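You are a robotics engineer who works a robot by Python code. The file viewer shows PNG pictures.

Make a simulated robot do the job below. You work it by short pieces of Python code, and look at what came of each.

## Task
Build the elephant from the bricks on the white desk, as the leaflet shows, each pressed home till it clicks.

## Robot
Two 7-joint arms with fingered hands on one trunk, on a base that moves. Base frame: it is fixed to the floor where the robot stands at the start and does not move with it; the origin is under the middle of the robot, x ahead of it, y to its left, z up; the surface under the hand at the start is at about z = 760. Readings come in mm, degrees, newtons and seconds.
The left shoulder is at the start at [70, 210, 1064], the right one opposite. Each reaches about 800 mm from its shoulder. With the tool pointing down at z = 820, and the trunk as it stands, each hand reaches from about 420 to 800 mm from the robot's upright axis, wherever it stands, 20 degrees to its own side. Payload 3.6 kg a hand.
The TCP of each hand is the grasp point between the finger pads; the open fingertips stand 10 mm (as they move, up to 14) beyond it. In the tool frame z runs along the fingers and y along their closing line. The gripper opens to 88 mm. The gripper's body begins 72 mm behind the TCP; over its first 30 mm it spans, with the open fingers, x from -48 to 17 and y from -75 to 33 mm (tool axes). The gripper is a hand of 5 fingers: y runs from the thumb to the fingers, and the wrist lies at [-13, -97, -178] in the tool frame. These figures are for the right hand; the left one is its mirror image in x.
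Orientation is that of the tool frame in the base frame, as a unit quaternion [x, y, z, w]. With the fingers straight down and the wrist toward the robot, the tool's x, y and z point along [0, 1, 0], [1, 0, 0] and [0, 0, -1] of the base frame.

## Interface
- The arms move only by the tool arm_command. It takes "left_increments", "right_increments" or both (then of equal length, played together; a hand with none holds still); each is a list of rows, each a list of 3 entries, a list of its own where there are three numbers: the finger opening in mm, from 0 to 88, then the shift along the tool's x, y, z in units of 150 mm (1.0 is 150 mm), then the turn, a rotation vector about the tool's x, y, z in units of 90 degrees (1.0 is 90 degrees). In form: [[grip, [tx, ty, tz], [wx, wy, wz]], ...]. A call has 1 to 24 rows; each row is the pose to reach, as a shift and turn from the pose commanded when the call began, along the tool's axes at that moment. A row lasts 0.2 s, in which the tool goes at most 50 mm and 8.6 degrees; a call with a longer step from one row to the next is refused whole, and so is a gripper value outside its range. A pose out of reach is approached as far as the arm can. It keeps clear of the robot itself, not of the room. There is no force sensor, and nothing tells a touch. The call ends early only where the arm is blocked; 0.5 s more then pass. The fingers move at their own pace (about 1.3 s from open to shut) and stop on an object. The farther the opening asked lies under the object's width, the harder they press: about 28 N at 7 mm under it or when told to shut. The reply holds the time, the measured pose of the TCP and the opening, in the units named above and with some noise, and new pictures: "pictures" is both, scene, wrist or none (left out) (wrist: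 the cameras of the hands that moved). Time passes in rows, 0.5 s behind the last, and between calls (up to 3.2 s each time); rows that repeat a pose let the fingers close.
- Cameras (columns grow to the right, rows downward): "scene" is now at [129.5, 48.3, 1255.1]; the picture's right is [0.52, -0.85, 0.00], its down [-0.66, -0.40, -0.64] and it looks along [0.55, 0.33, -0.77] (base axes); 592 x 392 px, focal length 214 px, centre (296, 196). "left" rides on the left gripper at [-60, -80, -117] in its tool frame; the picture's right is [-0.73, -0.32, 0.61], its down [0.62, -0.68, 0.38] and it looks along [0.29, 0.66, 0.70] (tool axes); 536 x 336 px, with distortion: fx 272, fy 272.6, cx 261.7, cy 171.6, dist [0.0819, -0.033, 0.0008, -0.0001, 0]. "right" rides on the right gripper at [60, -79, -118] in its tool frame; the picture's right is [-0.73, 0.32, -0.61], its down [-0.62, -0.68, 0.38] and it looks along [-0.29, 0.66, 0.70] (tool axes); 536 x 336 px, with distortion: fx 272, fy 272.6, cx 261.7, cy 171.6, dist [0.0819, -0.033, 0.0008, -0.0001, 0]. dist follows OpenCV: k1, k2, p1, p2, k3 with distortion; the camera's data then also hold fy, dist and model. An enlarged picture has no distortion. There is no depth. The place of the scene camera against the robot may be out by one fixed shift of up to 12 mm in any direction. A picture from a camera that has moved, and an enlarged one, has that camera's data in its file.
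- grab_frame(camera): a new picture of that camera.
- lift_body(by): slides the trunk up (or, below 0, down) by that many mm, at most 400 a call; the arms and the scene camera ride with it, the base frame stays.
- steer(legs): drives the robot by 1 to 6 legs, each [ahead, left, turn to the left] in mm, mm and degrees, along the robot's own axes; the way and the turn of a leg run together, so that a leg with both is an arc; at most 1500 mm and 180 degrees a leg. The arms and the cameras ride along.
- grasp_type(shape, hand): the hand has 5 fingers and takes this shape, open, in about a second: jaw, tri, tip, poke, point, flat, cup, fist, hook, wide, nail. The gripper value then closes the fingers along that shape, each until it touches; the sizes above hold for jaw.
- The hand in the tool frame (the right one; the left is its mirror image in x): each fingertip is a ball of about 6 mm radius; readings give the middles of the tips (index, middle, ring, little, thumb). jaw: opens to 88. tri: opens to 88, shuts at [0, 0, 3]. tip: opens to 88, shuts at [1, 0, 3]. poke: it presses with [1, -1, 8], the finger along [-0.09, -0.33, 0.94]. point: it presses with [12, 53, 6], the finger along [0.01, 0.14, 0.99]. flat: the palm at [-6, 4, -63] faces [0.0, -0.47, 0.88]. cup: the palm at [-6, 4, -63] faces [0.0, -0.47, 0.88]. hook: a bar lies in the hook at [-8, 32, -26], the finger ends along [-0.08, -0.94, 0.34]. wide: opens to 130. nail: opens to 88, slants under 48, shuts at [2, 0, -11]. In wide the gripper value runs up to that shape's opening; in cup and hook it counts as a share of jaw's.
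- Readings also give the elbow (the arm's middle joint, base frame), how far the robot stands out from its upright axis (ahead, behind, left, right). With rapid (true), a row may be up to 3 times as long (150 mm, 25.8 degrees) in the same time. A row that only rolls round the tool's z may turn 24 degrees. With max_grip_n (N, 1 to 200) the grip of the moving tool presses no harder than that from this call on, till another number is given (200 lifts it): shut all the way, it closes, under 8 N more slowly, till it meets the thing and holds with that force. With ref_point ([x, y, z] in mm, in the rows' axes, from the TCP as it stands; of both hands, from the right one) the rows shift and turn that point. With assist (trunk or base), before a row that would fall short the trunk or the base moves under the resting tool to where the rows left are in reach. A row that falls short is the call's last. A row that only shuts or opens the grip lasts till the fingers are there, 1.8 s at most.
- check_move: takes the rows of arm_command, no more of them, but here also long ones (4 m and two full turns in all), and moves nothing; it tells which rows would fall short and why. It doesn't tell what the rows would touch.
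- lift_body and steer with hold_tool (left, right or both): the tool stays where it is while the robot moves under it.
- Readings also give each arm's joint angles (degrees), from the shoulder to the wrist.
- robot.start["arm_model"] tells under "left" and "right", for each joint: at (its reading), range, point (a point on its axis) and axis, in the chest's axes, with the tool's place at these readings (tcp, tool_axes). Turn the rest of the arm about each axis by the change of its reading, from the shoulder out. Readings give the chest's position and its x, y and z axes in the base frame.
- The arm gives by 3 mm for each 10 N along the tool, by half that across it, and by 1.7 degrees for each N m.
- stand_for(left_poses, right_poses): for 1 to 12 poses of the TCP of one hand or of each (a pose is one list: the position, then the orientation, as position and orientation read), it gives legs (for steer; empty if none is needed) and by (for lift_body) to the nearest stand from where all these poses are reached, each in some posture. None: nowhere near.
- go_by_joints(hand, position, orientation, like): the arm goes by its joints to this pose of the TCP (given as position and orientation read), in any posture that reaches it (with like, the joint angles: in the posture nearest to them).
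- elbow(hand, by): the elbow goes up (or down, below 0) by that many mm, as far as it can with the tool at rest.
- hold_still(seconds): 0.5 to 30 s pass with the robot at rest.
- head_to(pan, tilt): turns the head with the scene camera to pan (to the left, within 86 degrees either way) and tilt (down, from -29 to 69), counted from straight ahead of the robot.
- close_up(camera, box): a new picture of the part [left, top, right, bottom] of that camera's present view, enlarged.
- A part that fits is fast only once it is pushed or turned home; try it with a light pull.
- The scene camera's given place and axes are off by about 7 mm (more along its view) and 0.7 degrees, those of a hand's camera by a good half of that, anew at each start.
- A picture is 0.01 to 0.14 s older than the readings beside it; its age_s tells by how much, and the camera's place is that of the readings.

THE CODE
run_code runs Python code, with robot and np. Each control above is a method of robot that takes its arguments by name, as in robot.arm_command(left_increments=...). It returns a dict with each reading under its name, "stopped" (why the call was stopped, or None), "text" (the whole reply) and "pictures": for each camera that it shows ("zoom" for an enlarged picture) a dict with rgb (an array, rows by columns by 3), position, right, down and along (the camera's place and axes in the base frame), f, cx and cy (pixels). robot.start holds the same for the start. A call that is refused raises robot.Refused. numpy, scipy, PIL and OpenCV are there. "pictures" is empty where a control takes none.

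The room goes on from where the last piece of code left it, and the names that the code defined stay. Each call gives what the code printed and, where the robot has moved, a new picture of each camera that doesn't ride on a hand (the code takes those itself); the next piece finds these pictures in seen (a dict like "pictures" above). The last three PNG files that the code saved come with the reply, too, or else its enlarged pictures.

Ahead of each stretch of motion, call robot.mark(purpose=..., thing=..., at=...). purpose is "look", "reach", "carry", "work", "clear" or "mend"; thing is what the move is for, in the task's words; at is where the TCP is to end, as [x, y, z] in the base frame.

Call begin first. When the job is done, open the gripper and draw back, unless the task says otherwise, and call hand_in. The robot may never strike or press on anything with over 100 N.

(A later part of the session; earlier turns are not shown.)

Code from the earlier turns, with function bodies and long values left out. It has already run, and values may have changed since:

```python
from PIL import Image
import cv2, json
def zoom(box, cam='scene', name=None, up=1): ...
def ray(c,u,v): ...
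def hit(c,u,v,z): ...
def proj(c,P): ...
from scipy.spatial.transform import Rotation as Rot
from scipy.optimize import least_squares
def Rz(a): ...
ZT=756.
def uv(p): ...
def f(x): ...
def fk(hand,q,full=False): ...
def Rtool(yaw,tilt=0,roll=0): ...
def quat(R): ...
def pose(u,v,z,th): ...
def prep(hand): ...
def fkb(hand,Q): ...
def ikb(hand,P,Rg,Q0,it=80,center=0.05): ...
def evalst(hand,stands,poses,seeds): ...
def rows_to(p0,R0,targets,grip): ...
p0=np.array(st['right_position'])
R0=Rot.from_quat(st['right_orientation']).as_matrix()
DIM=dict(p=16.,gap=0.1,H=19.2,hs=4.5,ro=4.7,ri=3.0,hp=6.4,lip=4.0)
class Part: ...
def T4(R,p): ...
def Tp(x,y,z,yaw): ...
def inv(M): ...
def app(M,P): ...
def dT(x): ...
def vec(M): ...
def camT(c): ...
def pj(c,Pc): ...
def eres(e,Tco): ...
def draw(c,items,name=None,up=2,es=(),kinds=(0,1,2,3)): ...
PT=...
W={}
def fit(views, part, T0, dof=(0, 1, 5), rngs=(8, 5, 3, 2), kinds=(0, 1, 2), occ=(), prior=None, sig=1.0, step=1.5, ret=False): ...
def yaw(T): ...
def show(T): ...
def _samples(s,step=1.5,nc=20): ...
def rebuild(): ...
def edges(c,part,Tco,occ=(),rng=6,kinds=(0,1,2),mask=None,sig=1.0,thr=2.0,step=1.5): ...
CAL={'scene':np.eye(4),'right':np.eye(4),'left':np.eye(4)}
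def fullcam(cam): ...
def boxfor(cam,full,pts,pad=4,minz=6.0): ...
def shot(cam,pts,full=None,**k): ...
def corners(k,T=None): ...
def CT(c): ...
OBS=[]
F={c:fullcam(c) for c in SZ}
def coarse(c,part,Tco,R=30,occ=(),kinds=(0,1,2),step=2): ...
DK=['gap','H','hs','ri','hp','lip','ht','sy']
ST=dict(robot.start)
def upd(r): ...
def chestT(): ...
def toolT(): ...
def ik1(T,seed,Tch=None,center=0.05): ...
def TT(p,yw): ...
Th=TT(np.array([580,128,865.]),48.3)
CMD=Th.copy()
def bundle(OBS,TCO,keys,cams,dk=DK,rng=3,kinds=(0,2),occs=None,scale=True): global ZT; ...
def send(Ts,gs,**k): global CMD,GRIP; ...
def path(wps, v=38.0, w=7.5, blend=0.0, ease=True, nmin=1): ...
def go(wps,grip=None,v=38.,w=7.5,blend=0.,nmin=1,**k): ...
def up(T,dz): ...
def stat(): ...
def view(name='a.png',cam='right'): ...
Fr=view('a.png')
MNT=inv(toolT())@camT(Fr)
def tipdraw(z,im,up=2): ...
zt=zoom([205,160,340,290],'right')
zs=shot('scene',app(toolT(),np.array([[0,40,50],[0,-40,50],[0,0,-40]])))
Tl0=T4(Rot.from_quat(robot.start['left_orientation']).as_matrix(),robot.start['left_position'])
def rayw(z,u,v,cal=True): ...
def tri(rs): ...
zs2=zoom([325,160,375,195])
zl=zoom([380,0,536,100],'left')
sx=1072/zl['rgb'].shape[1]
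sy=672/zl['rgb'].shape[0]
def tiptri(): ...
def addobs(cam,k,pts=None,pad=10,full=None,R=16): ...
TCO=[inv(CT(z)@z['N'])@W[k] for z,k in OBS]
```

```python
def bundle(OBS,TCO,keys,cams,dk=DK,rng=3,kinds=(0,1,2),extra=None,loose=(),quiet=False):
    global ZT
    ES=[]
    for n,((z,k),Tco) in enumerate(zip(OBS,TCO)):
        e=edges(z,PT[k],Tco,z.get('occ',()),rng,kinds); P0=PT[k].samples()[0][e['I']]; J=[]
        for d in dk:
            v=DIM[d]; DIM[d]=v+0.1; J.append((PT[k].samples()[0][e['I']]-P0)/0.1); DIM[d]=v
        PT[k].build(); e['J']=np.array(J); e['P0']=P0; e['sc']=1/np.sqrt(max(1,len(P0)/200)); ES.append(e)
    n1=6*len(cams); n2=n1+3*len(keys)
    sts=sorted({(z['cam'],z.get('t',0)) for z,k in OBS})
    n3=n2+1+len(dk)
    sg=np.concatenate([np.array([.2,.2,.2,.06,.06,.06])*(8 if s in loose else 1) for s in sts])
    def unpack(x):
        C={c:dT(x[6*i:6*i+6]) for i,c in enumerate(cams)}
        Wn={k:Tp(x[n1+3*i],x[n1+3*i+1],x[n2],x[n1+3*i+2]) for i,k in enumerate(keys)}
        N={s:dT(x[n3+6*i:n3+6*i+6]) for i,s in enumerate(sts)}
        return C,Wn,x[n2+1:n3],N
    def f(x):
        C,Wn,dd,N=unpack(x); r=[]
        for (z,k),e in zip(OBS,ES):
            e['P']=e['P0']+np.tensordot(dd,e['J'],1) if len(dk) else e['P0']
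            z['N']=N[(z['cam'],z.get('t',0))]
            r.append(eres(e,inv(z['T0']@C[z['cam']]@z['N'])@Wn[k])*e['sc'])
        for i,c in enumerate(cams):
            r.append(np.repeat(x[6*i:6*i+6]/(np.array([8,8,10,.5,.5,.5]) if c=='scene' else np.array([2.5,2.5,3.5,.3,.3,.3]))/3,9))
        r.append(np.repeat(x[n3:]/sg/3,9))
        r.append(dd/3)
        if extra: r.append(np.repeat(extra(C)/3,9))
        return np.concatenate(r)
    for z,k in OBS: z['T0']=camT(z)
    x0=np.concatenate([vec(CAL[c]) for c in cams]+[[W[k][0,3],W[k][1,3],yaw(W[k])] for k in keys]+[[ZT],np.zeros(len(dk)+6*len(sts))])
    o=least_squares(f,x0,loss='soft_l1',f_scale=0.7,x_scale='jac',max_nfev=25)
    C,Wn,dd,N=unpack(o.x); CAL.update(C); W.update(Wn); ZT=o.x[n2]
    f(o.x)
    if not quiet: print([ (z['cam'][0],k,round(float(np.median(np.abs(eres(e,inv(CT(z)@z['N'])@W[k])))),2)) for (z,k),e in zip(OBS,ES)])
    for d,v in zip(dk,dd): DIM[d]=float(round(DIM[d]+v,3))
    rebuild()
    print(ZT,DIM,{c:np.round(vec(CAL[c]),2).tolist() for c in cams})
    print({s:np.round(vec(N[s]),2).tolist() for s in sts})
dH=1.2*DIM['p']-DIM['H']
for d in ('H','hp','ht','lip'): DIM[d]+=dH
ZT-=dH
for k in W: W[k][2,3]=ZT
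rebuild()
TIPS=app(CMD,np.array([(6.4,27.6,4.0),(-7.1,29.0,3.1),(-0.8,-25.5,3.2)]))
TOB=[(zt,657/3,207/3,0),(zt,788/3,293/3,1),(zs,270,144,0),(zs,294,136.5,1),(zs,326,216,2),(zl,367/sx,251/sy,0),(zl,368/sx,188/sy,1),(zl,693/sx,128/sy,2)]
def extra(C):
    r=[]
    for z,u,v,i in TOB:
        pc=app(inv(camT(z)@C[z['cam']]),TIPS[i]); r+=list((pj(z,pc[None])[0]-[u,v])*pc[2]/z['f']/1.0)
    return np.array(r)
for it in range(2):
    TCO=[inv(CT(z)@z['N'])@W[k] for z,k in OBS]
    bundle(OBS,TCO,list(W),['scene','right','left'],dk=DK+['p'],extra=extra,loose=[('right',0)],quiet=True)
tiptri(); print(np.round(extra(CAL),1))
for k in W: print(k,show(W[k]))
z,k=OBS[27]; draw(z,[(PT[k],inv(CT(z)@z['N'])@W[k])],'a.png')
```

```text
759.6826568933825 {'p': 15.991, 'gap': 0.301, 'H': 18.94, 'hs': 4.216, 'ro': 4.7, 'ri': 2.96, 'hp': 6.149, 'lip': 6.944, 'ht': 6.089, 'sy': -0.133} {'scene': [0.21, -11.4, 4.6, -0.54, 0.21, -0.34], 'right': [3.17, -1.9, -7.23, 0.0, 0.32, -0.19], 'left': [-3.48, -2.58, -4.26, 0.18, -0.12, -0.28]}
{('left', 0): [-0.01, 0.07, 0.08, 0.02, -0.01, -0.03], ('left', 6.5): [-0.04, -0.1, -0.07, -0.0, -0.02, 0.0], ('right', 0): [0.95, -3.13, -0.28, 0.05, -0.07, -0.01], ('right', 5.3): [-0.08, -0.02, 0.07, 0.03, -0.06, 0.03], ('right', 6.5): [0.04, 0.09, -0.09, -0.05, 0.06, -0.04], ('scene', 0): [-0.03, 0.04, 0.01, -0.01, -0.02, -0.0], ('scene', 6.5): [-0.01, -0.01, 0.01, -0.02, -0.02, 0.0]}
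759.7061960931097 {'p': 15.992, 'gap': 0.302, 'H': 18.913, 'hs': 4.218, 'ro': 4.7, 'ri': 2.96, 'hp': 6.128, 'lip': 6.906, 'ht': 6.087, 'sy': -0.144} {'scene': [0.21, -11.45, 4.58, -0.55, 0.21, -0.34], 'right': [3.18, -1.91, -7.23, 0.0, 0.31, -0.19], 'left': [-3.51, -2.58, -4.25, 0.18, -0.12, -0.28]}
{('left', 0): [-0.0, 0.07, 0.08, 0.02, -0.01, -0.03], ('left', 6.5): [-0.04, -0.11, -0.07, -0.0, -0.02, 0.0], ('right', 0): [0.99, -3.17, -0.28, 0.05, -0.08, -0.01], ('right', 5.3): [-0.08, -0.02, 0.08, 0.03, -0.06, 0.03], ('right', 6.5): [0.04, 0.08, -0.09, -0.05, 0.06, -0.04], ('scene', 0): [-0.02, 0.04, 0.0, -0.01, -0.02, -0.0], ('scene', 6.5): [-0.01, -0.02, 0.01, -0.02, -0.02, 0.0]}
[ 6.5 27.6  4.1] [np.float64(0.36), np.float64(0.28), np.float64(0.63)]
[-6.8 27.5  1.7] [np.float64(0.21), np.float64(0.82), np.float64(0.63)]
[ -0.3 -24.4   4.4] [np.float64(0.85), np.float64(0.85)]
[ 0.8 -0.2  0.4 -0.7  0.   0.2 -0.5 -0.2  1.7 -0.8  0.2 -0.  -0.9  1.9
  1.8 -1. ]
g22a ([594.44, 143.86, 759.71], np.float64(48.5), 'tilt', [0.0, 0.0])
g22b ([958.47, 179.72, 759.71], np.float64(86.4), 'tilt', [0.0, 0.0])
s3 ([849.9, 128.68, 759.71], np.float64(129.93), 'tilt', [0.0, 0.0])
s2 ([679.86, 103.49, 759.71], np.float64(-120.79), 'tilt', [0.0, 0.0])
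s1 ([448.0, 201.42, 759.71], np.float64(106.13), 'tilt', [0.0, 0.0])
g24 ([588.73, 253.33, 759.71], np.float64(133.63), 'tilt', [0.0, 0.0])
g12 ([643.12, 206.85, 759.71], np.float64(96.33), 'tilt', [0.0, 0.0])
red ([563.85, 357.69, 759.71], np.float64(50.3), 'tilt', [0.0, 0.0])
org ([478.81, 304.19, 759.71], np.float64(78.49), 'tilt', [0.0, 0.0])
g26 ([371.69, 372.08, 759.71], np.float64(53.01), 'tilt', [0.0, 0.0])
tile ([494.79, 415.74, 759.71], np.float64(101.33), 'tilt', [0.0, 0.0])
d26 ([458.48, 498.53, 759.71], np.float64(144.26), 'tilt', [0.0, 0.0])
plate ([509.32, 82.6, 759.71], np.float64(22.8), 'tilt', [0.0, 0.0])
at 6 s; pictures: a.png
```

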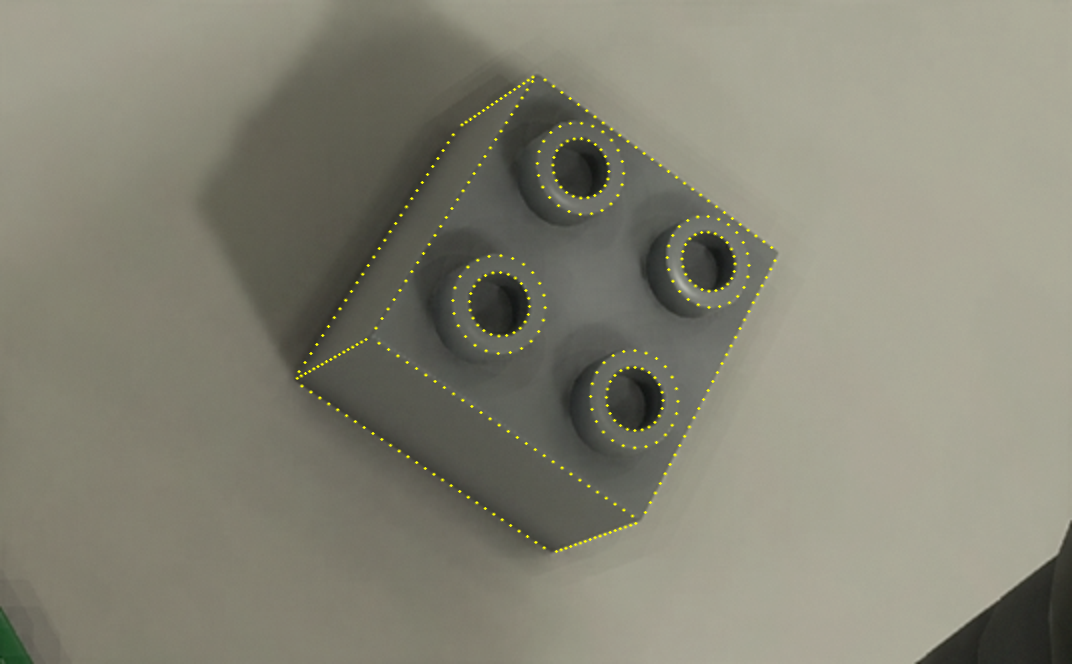

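```python
DIM['p']=16.; rebuild()
MNT=T4(MNT[:3,:3],[59.8,-79.1,-118.3])
G=TT(W['g22a'][:3,3]+[0,0,15.8],yaw(W['g22a']))
go([up(G,20),G],v=14,blend=0.3); stat()
send([G],[22.]); stat()
def sideview(name='b.png',half=45):
    z=shot('left',app(toolT(),np.array([[0,half,20],[0,-half,20],[0,0,-30]])))
    if z is not None: Image.fromarray((255*(z['rgb']/255.)**0.7).astype(np.uint8)).resize((1072,672),Image.BICUBIC).save(name)
    return z
sideview()
z=shot('right',corners('g22a'),pad=25); draw(z,[(PT['g22a'],inv(CT(z))@W['g22a'])],'a.png')
```

```text
t 7.8 pos [595.3, 144.2, 775.7] err [-0.42  0.82 -0.19  0.25  0.03 -0.03] gap 47.4 tips [[6.1, 30.3, 3.3], [-7.1, 29.7, 2.4], [-0.1, -30.6, 2.0]] q [81.2, -1.9, -98.4, 57.3, 76.5, -42.4, 17.1] elbow [370.1, -172.5, 1012.8]
t 9.3 pos [595.3, 144.2, 775.5] err [-0.42  0.82  0.01  0.15  0.07  0.23] gap 23.3 tips [[6.9, 17.7, 2.8], [-7.6, 19.2, 2.9], [0.2, -19.9, 1.8]] q [81.2, -1.9, -98.4, 57.2, 76.4, -42.4, 17.1] elbow [370.1, -172.5, 1012.8]
at 9 s; pictures: scene, b.png, a.png
```

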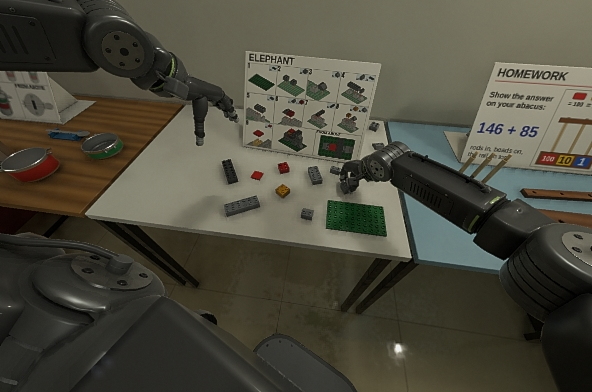

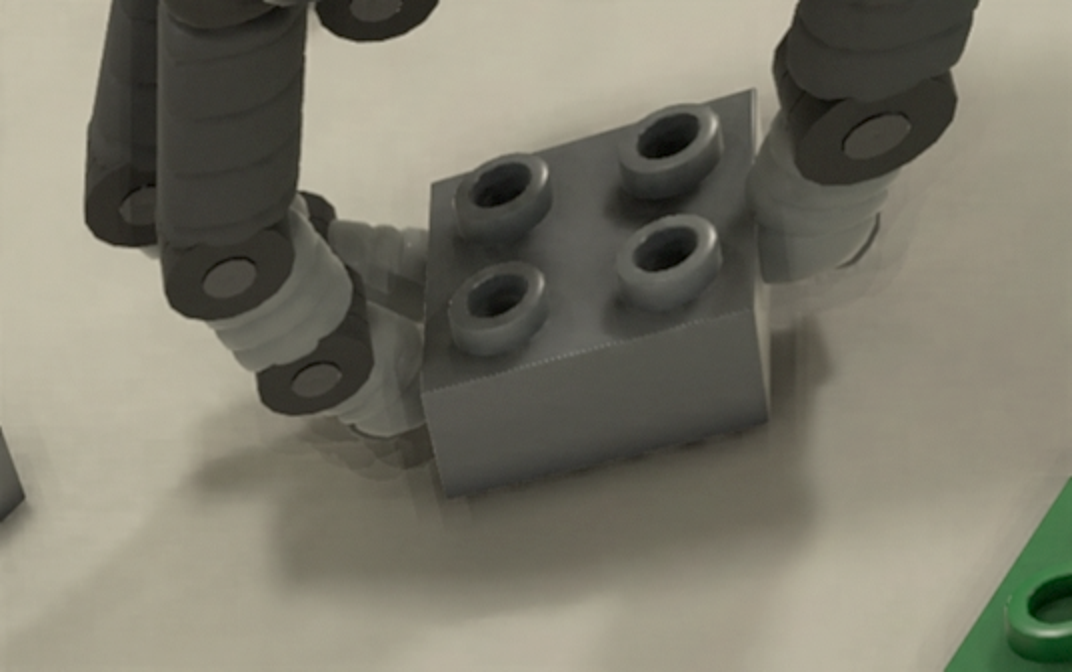

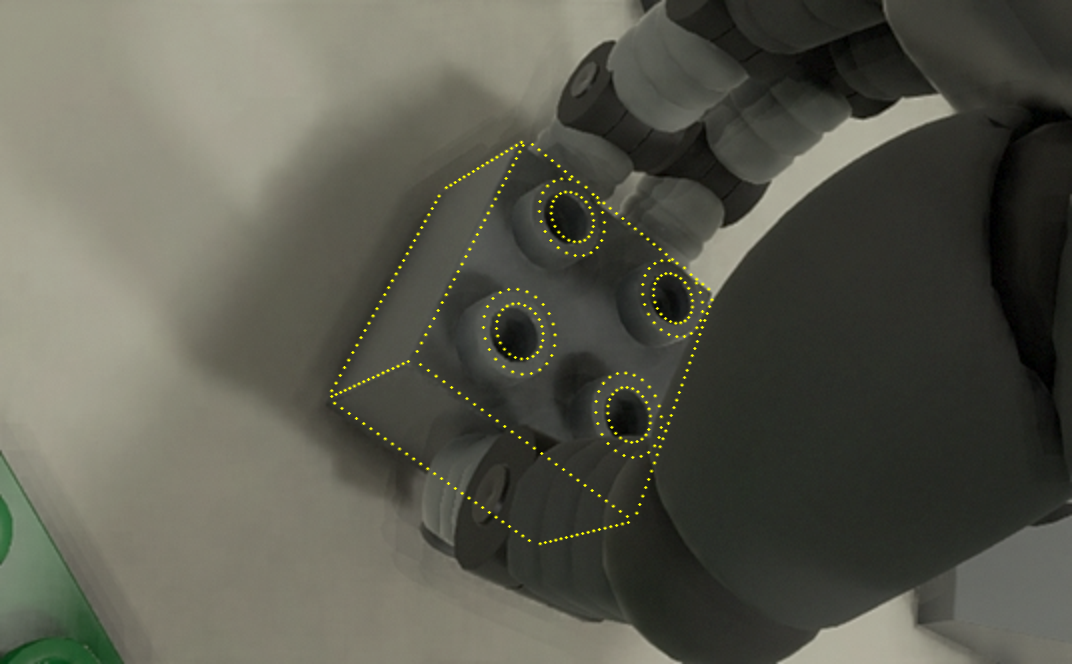

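```python
def poly(z,pts,up=2): return np.array([((u/up-z['cx'])/z['f'],(v/up-z['cy'])/z['f']) for u,v in pts],np.float32)
MK={'thumb':poly(z,[(410,545),(415,445),(465,420),(520,415),(560,430),(610,425),(645,430),(657,375),(692,295),(755,212),(845,150),(870,-100),(3000,-400),(3000,1500),(700,1000),(560,640)]),
    'fing':poly(z,[(520,150),(550,70),(600,25),(660,-20),(900,-200),(1200,-200),(1000,200),(720,300)])}
def handmask(keys):
    def f(Pc):
        xn=(Pc[:,:2]/Pc[:,2:]).astype(float); out=np.zeros(len(xn),bool)
        for k in keys:
            pl=MK[k]; x,y=xn[:,0:1],xn[:,1:2]; x1,y1=pl[:,0],pl[:,1]; x2,y2=np.roll(x1,-1),np.roll(y1,-1)
            out|=((((y1>y)!=(y2>y))&(x<(x2-x1)*(y-y1)/(y2-y1+1e-12)+x1)).sum(1)%2)==1
        return out
    return f
LH=19.2; PH=DIM['hp']
LOC={'g22a':Tp(0,-16,PH,0),'g22b':Tp(0,48,PH,0),'s1':Tp(0,-64,PH,0),'g26':Tp(0,16,PH+LH,0),'g12':Tp(0,-56,PH+LH,0),'g24':Tp(0,-32,PH+2*LH,0),
     's2':Tp(0,48,PH+2*LH,180),'red':Tp(0,16,PH+2*LH,0),'d26':Tp(0,-16,PH+3*LH,90),'org':Tp(0,16,PH+3*LH,0),'s3':Tp(0,-48,PH+3*LH,0),'tile':Tp(0,16,PH+4*LH,0)}
for k in LOC: LOC[k][2,3]+=0.28
def tool_now(full=None):
    return camT(full or fullcam('right'))@inv(MNT)
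def fitcam(z,k,Tco,occ=(),R=0,prior=(3,3,3,2,2,2),rngs=(8,5,3,2),kinds=(0,1,2),dof=range(6)):
    # occ: callables on camera-frame points or (part, T_cam_part)
    if R: Tco,b=coarse(z,PT[k],Tco,R=R,occ=occ)
    oc=[(lambda o_,P,o=o:o(P)) if callable(o) else o for o in occ]
    return fit([(z,np.eye(4))],PT[k],Tco,dof=dof,kinds=kinds,rngs=rngs,prior=np.array(prior,float),occ=oc)
Tco,info=fitcam(z,'g22a',inv(CT(z))@W['g22a'],[handmask(['thumb'])]); print(info,show(CT(z)@Tco))
HB=inv(tool_now())@CT(z)@Tco; print('in hand',np.round(vec(HB),2),np.round(HB,3))
Tgt=W['plate']@LOC['g22a']; Gp=TT(Tgt[:3,3]+[0,0,15.8],yaw(Tgt))
robot.mark(purpose='carry',thing='grey 2x2 brick',at=Gp[:3,3].tolist())
go([up(CMD,38),up(Gp,32),up(Gp,10)],v=30,blend=0.5); stat()
Fr=view('a.png')
zs=shot('scene',app(Tgt,np.array([[40,50,0],[-40,-50,0],[0,0,60]]))); draw(zs,[],'b.png')
```

```text
(292, 0.06, 0.98) ([594.3, 143.34, 759.62], np.float64(48.82), 'tilt', [-1.21, 0.98])
in hand [-2.0000e-02 -9.1000e-01  1.5650e+01  1.2686e+02  1.2605e+02  1.5900e+00] [[ 6.000e-03  1.000e+00  2.700e-02 -1.600e-02]
 [ 1.000e+00 -6.000e-03 -2.000e-03 -9.120e-01]
 [-2.000e-03  2.700e-02 -1.000e+00  1.565e+01]
 [ 0.000e+00  0.000e+00  0.000e+00  1.000e+00]]
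t 11.4 pos [515.2, 66.8, 792.1] err [-0.85 -0.71 -0.19  0.19 -0.13 -0.2 ] gap 24.7 tips [[7.7, 19.5, 4.0], [-7.0, 18.5, 4.4], [-0.1, -21.9, 4.0]] q [85.8, 15.0, -102.2, 98.2, 47.6, -63.0, 74.0] elbow [371.6, -262.7, 1037.1]
at 11 s; pictures: scene, a.png, b.png
```

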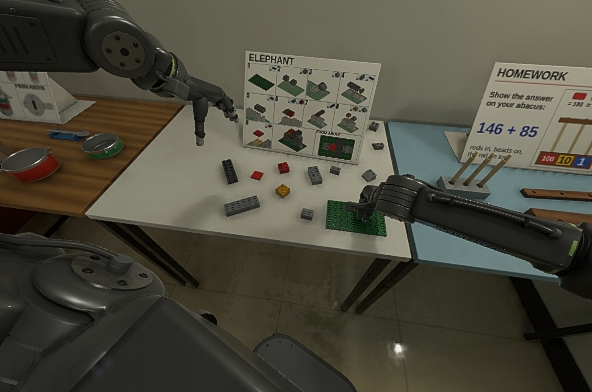

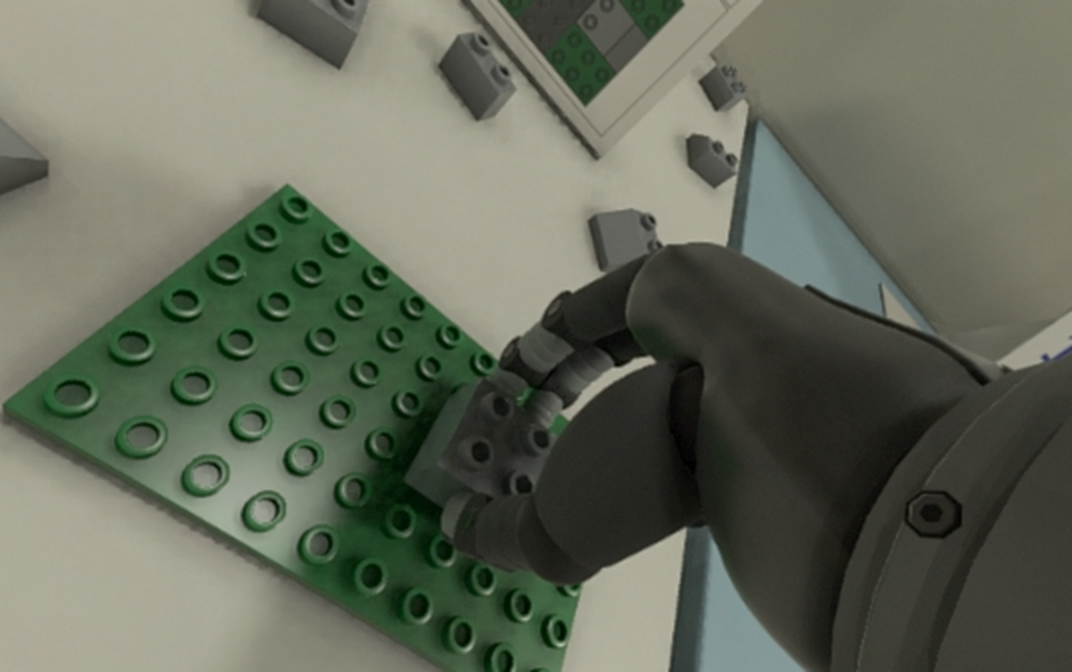

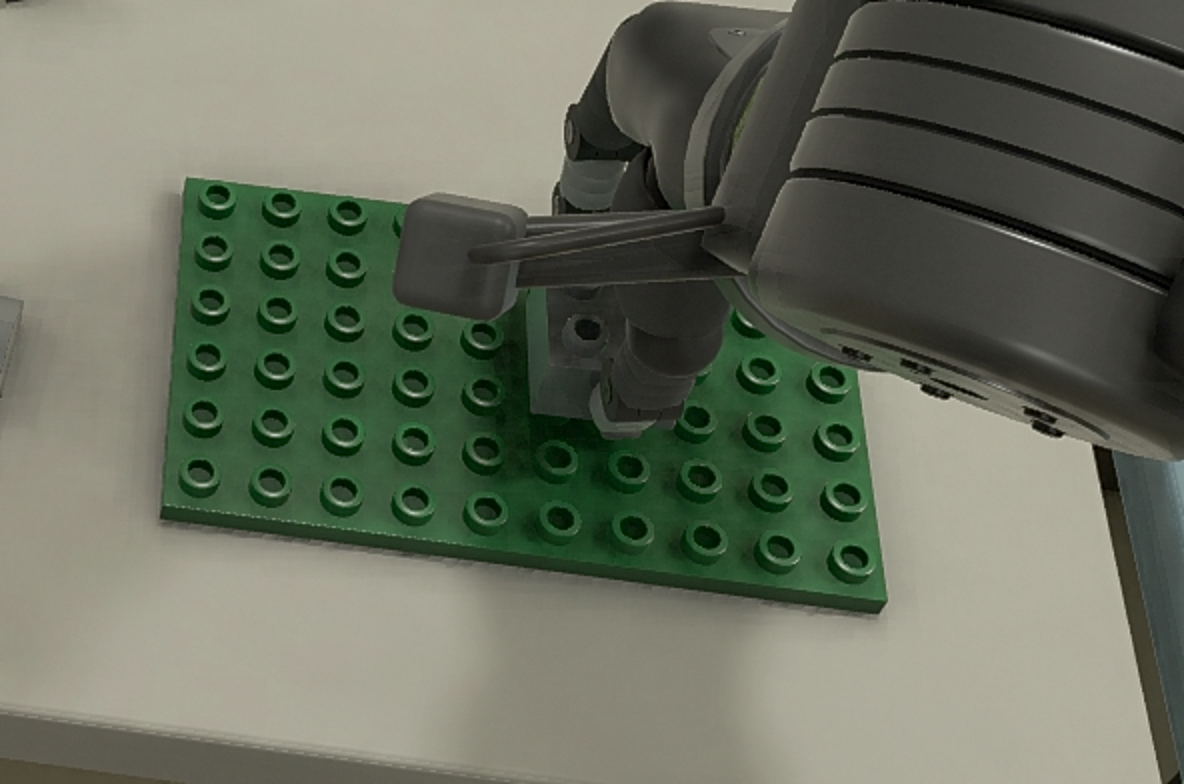

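```python
def avgshot(cam,pts,full=None,n=3,**k):
    full=full or fullcam(cam); b=boxfor(cam,full,pts,**k)
    zs_=[zoom(b,cam) for i in range(n)]; z=zs_[0]; z['cam']=cam
    z['rgb']=np.mean([q['rgb'].astype(float) for q in zs_],0); return z
BUILT=[]
def fitstruct(views,Tpl,occ_extra=(),parts=None,rngs=(8,5,3,2),prior=(4,4,4,1.5,1.5,2),held=None):
    # joint fit of plate + built bricks; views: (pic, T_world_cam, [camera-frame masks])
    parts=['plate']+BUILT if parts is None else parts
    L=lambda k: np.eye(4) if k=='plate' else LOC[k]
    T=Tpl.copy(); prior=np.array(prior,float)
    for rg in rngs:
        es=[]
        for z,Tc,mk in views:
            Ti=inv(Tc)
            for k in parts:
                oc=list(mk)+[(PT[j],Ti@T@L(j)) for j in ['plate']+BUILT if j!=k]
                if held: oc.append((PT[held[0]],Ti@held[1]))
                e=edges(z,PT[k],Ti@T@L(k),oc,rg,(0,2) )
                if e is not None and len(e['P']): es.append((e,Ti,L(k)))
        def f(x):
            Tn=T@dT(x); return np.concatenate([eres(e,Ti@Tn@Lk) for e,Ti,Lk in es]+[np.repeat(vec(inv(Tpl)@Tn)/prior/5,25)])
        o=least_squares(f,np.zeros(6),loss='cauchy',f_scale=max(0.5,rg/5)); T=T@dT(o.x)
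    r=o.fun[:-150]
    return T,(len(r),round(float(np.median(np.abs(r))),2),round(float((np.abs(r)<1).mean()),2))
def measure(k,R=14,pic=True,rngs=(8,5,3,2)):
    global HB,TN
    full=fullcam('right'); TN=tool_now(full)
    z=avgshot('right',corners(k,TN@HB),full,pad=12); Tc=CT(z)
    Tco,info=fitcam(z,k,inv(Tc)@TN@HB,[handmask(['thumb'])],R=R,prior=(3,3,3,4,4,4),rngs=rngs); Tb=Tc@Tco; HB=inv(TN)@Tb
    mk=[handmask(['thumb','fing'])]
    z2=avgshot('right',corners('plate'),full,n=2); z3=avgshot('right',app(W['plate']@LOC[k],np.array([[40,45,0],[-40,45,0],[-40,-30,-10],[30,-20,20]])),full,n=2)
    Tpl,info2=fitstruct([(z2,Tc,mk),(z3,Tc,mk)],W['plate'],held=(k,Tb))
    rel=vec(inv(Tpl@LOC[k])@Tb)
    print('brick',info,'plate',info2,show(Tpl)); print('REL',np.round(rel,2),'inhand',np.round(HB[:3,3],2))
    if pic:
        draw(z,[(PT[k],Tco)],'a.png')
        draw(z3,[(PT['plate'],inv(Tc)@Tpl)]+[(PT[j],inv(Tc)@Tpl@LOC[j]) for j in BUILT]+[(PT[k],Tco)],'b.png')
    return Tb,Tpl,rel
Tb,Tpl,rel=measure('g22a')
print(np.round(vec(inv(CMD)@TN),2))
```

```text
brick (298, 0.05, 0.98) plate (1555, 0.18, 0.94) ([508.05, 82.49, 760.19], np.float64(22.85), 'tilt', [-0.02, 0.16])
REL [-1.65 -0.09 10.59 -0.05  0.77  0.15] inhand [ 0.4  -1.81 15.8 ]
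[-0.02 -1.01 -1.12  0.07 -0.13 -0.32]
at 11 s; pictures: a.png, b.png
```

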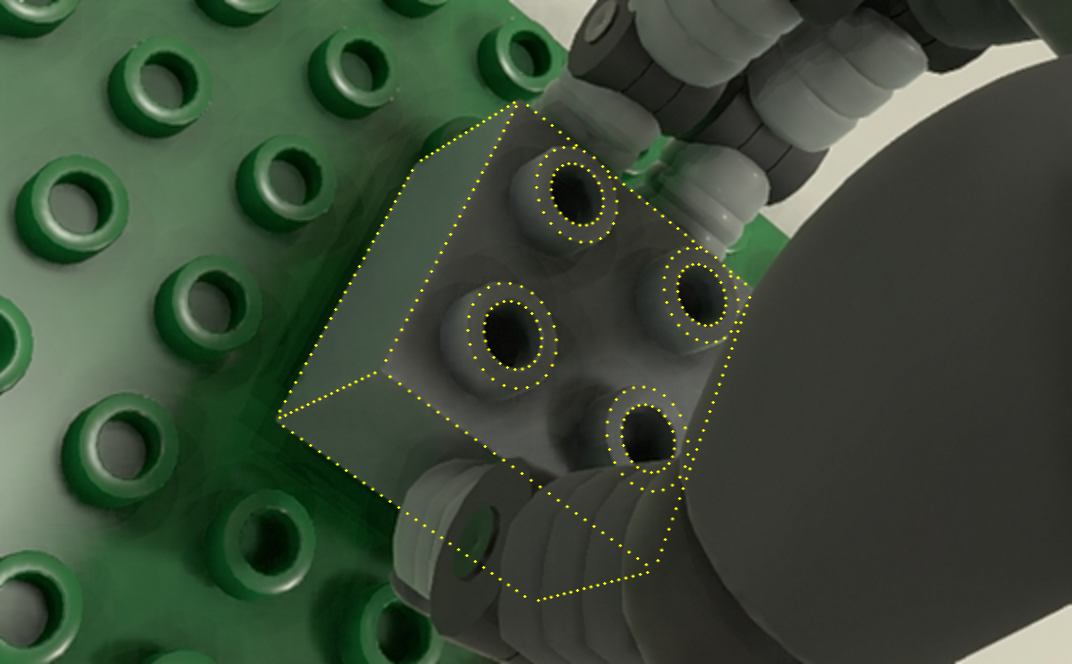

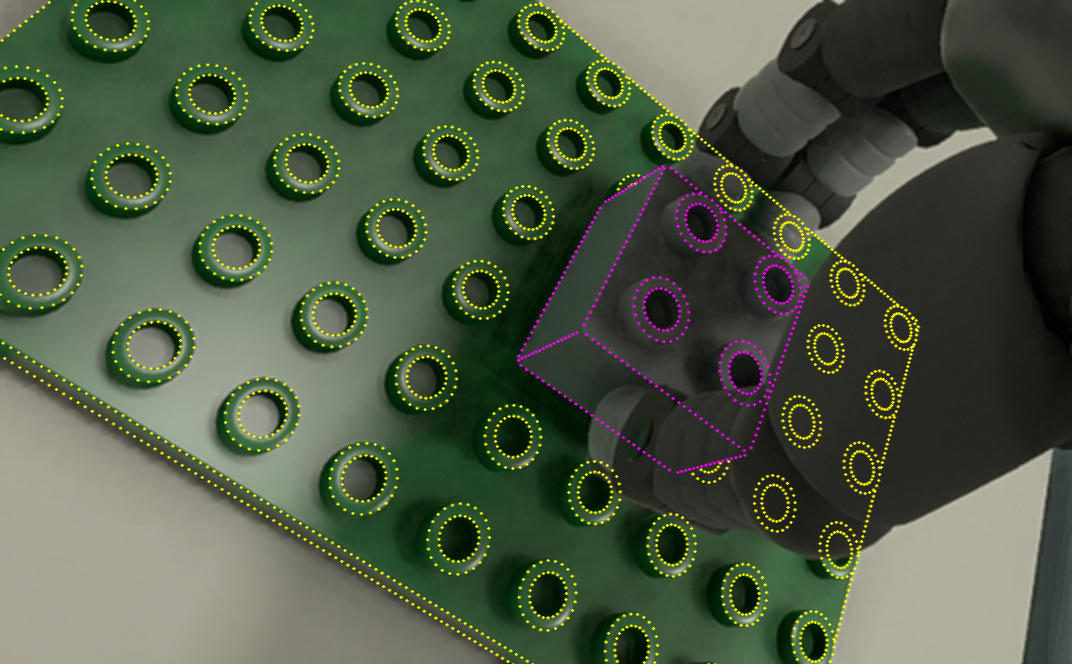

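```python
def aim(k,Tb,Tpl,h,tilt=1.0):
    Tt=Tpl@LOC[k]@Tp(0,0,h,0)
    D=inv(Tb)@Tt; x=vec(D); x[3:5]*=tilt
    return Tb@dT(x)@inv(Tb)@CMD
robot.mark(purpose='work',thing='grey 2x2 brick',at=Gp[:3,3].tolist())
go([aim('g22a',Tb,Tpl,5.3)],v=4); stat()
Tb,Tpl,rel=measure('g22a',R=4)
print(np.round(vec(inv(CMD)@TN),2))
zs=avgshot('scene',app(Tgt,np.array([[40,50,0],[-40,-50,0],[0,0,60]]))); 
Ts_,inf=fitstruct([(zs,CT(zs),[])],W['plate'],held=('g22a',Tb)); print(show(Ts_),inf)
draw(zs,[(PT['g22a'],inv(CT(zs))@Ts_@inv(Tpl)@Tb)],'c.png')
```

```text
t 12.6 pos [517.6, 68.5, 786.1] err [-0.27  0.71  0.57  0.04 -0.11  0.06] gap 24.7 tips [[7.9, 18.2, 3.5], [-7.0, 18.5, 4.4], [0.3, -20.1, 1.1]] q [84.9, 14.8, -102.5, 97.9, 45.6, -62.7, 75.2] elbow [371.4, -261.7, 1032.4]
brick (302, 0.03, 0.96) plate (1503, 0.18, 0.94) ([509.01, 81.92, 759.46], np.float64(22.74), 'tilt', [0.06, 0.12])
REL [ 0.53  0.39  4.94 -0.23  0.01  0.24] inhand [ 0.35 -1.81 15.77]
[-0.5   0.15  0.04  0.06 -0.08  0.07]
([509.46, 82.54, 759.89], np.float64(22.84), 'tilt', [0.1, -0.05]) (1209, 0.18, 0.93)
at 13 s; pictures: scene, a.png, b.png, c.png
```

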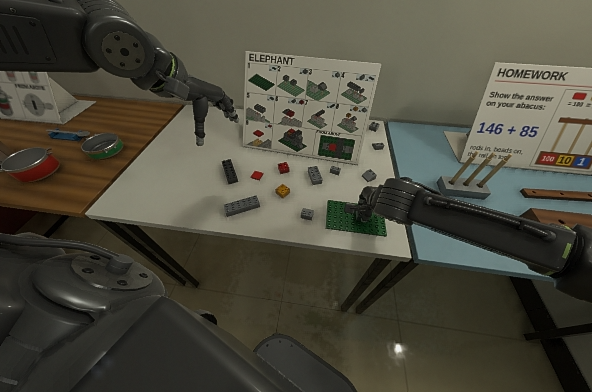

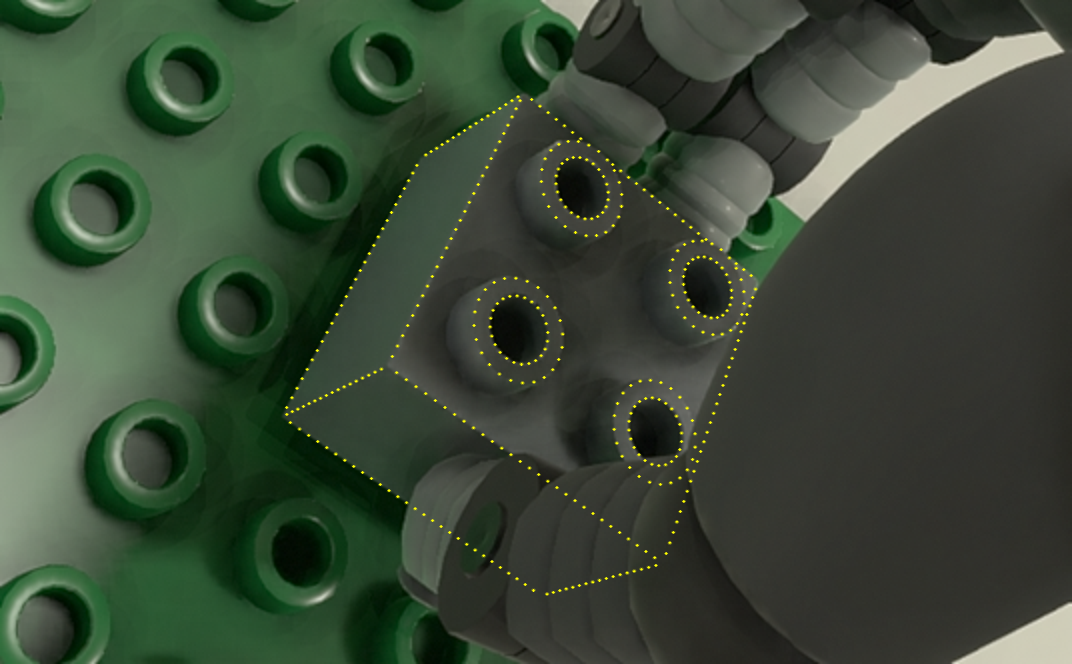

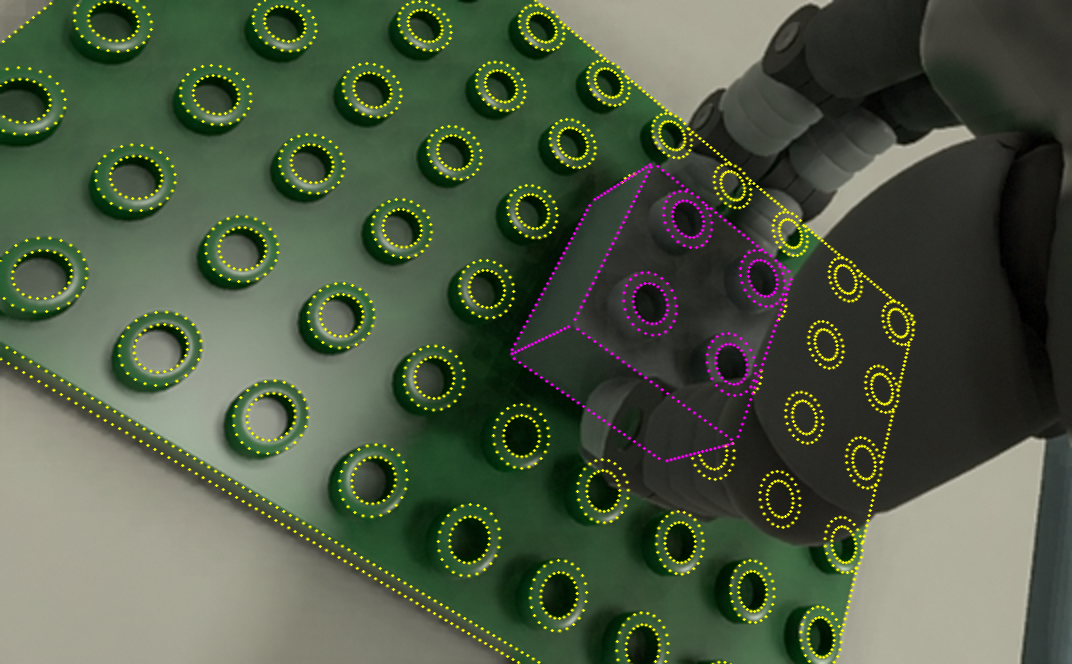

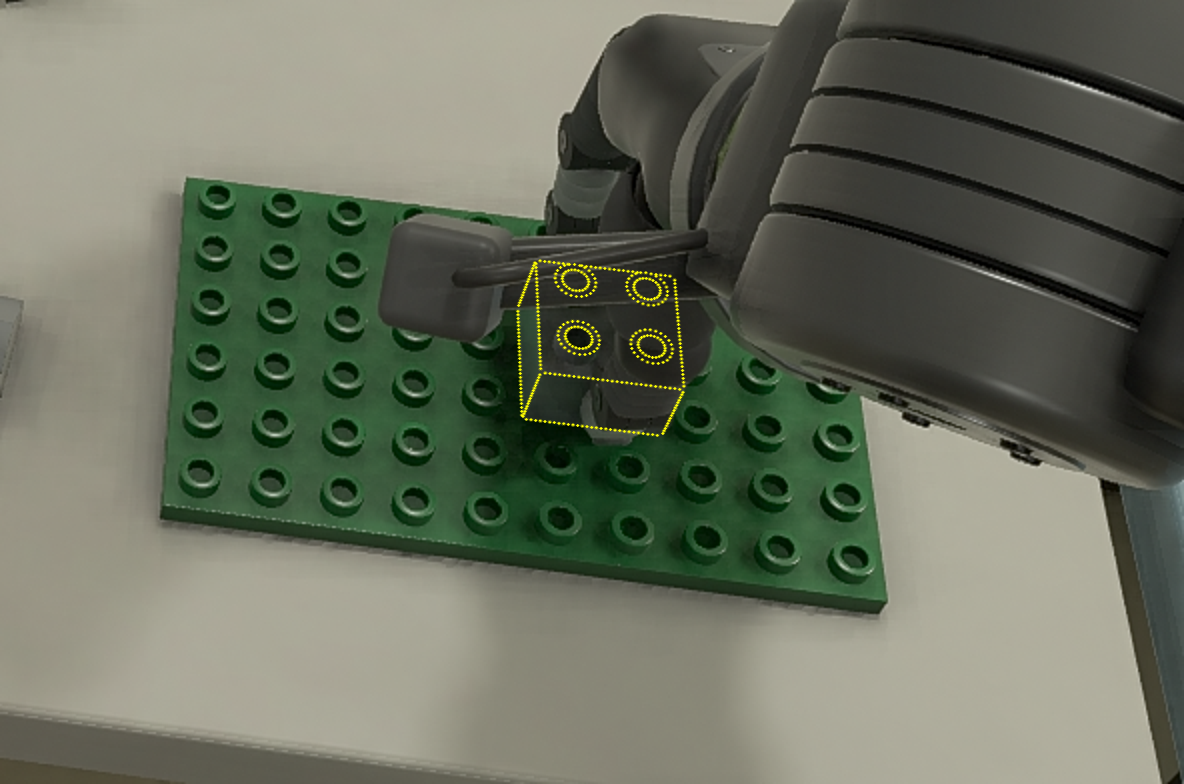

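```python
go([aim('g22a',Tb,Tpl,3.5,tilt=0),aim('g22a',Tb,Tpl,-2,tilt=0)],v=2.5); stat()
Tb,Tpl,rel=measure('g22a',R=6)
print(np.round(vec(inv(CMD)@TN),2))
```

```text
t 14.2 pos [517.1, 68.8, 782.8] err [ 0.61  0.95 -3.07 -0.06 -0.05 -0.18] gap 24.9 tips [[7.9, 18.2, 3.5], [-8.1, 18.4, 3.3], [0.3, -20.1, 1.1]] q [84.4, 14.8, -102.6, 97.6, 45.1, -62.5, 75.2] elbow [371.3, -260.2, 1030.0]
brick (300, 0.04, 0.97) plate (1485, 0.19, 0.94) ([508.42, 81.57, 758.61], np.float64(22.76), 'tilt', [-0.08, 0.2])
REL [-0.08  0.17  3.05 -0.64  0.12  0.02] inhand [ 0.12 -2.15 14.79]
[-0.16 -0.28 -3.24 -0.18 -0.18 -0.09]
at 14 s; pictures: scene, a.png, b.png
```

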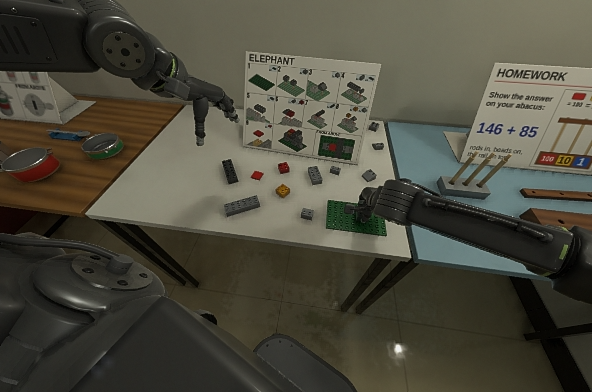

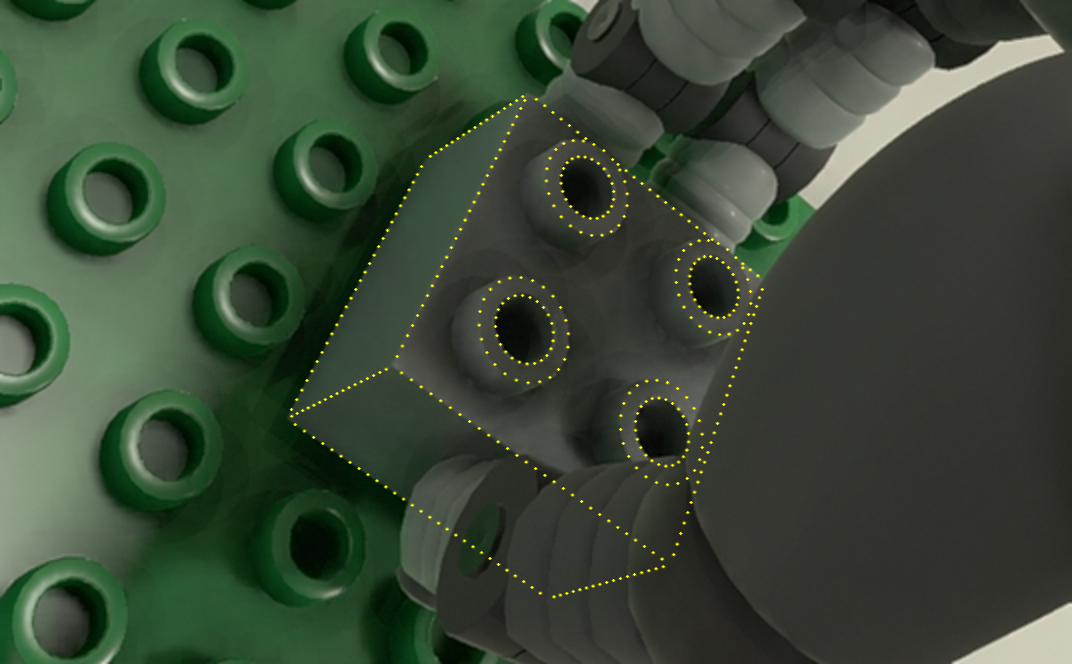

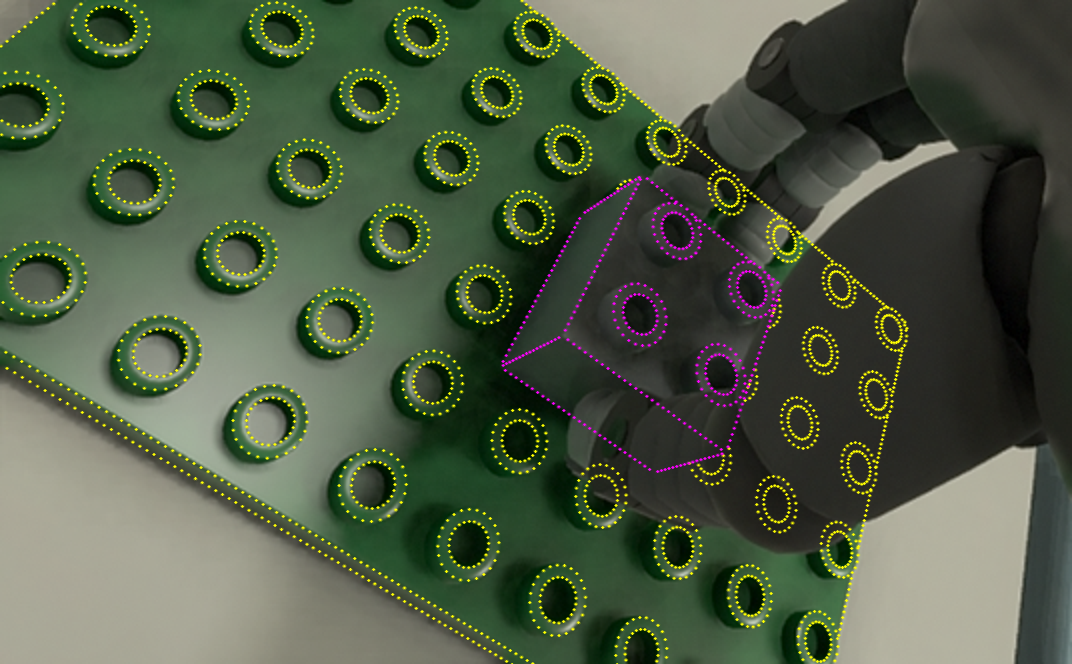

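```python
go([up(CMD,-5)],v=2.5); stat()
Tb,Tpl,rel=measure('g22a',R=8)
print(np.round(vec(inv(CMD)@TN),2))
```

```text
t 15.7 pos [517.4, 68.0, 779.3] err [-0.24  0.94 -4.57 -0.06 -0.05 -0.18] gap 26.1 tips [[6.8, 18.1, 3.4], [-8.1, 18.4, 3.3], [0.1, -20.0, 2.1]] q [84.0, 14.8, -102.7, 97.5, 44.6, -62.3, 75.4] elbow [369.6, -260.4, 1028.9]
brick (291, 0.03, 0.97) plate (1442, 0.19, 0.93) ([509.18, 81.97, 758.24], np.float64(22.75), 'tilt', [-0.03, 0.06])
REL [-0.04  0.15  0.23 -0.02 -0.23  0.04] inhand [ 0.15 -1.54 14.18]
[-0.17  0.02 -4.39 -0.16 -0.06 -0.07]
at 16 s; pictures: scene, a.png, b.png
```

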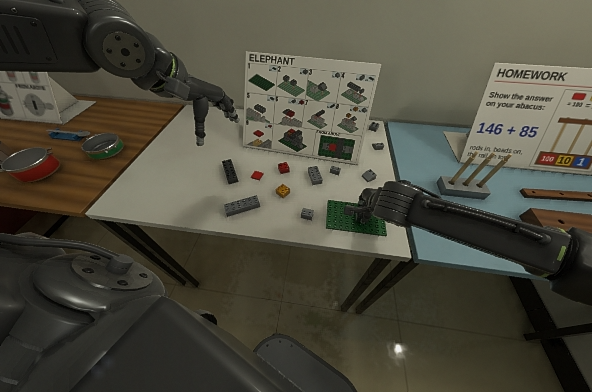

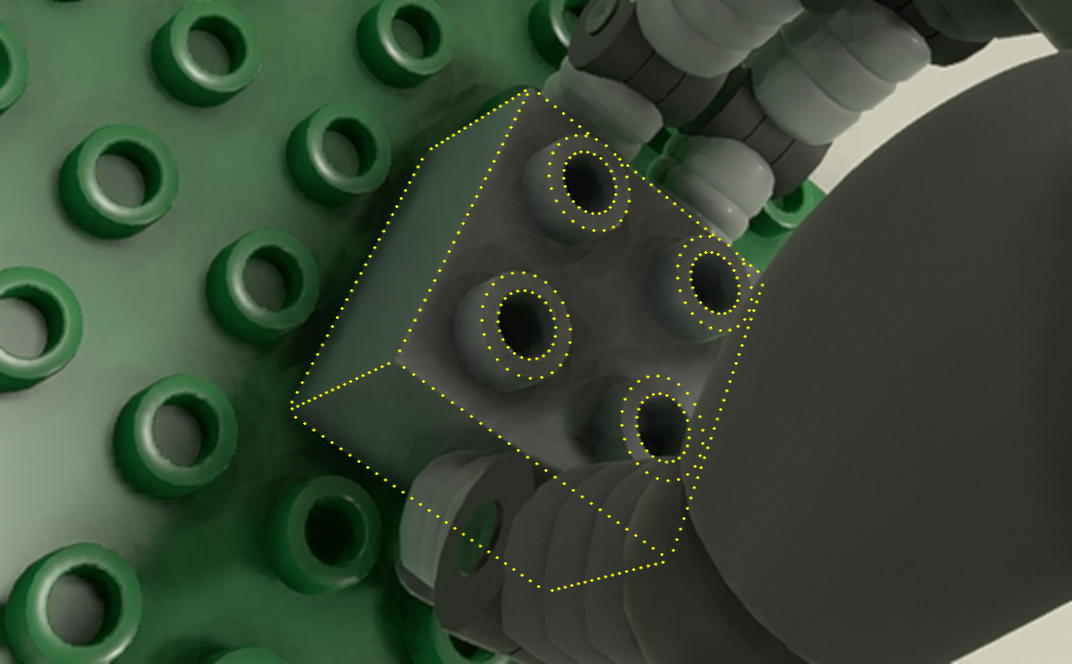

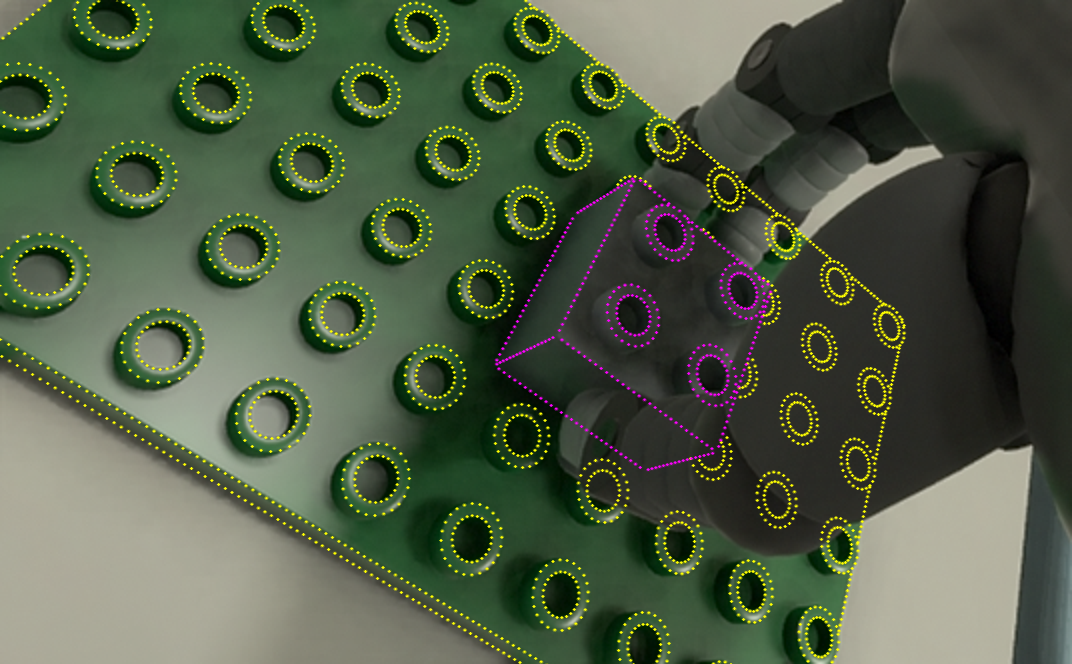

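```python
go([up(CMD,-3)],v=2.5); stat()
Tb,Tpl,rel=measure('g22a',R=6,pic=False)
print(np.round(vec(inv(CMD)@TN),2))
P_deep=CMD.copy()
go([up(CMD,12.5)],v=5); stat()
Tb,Tpl,rel=measure('g22a',R=10)
print(np.round(vec(inv(CMD)@TN),2))
zs=avgshot('scene',app(Tgt,np.array([[40,50,0],[-40,-50,0],[0,0,60]]))); 
Ts_,inf=fitstruct([(zs,CT(zs),[])],W['plate'],held=('g22a',Tb)); print(show(Ts_),inf)
```

```text
t 17.0 pos [517.7, 68.2, 779.0] err [-0.17  1.33 -7.26 -0.12 -0.14 -0.18] gap 26.1 tips [[6.8, 18.1, 3.4], [-8.1, 18.4, 3.3], [-0.4, -21.2, 2.6]] q [83.9, 14.6, -102.6, 97.1, 44.7, -62.3, 75.1] elbow [374.0, -260.4, 1027.1]
brick (295, 0.02, 0.98) plate (1442, 0.19, 0.94) ([509.18, 81.95, 758.23], np.float64(22.74), 'tilt', [-0.03, 0.08])
REL [-0.01  0.12  0.09  0.01 -0.19  0.08] inhand [ 0.09 -1.87 14.01]
[-0.17  0.43 -7.06 -0.12 -0.09 -0.04]
t 18.5 pos [517.7, 67.6, 782.9] err [-0.73  0.99  1.33  0.14 -0.17 -0.18] gap 25.3 tips [[7.8, 18.3, 2.6], [-6.7, 17.5, 2.7], [-0.4, -21.2, 2.6]] q [85.0, 14.7, -103.2, 97.9, 45.4, -62.3, 75.7] elbow [372.3, -263.1, 1032.9]
brick (298, 0.05, 0.97) plate (1433, 0.18, 0.94) ([509.11, 82.3, 762.27], np.float64(23.36), 'tilt', [-0.77, 0.85])
REL [ 0.05  0.11  0.04  0.09 -0.24  0.2 ] inhand [ 0.11 -2.04 15.17]
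[ 0.29  0.77  0.   -0.04 -0.14 -0.14]
([509.59, 82.19, 762.42], np.float64(23.46), 'tilt', [-0.7, 0.87]) (1159, 0.18, 0.95)
at 19 s; pictures: scene, a.png, b.png
```

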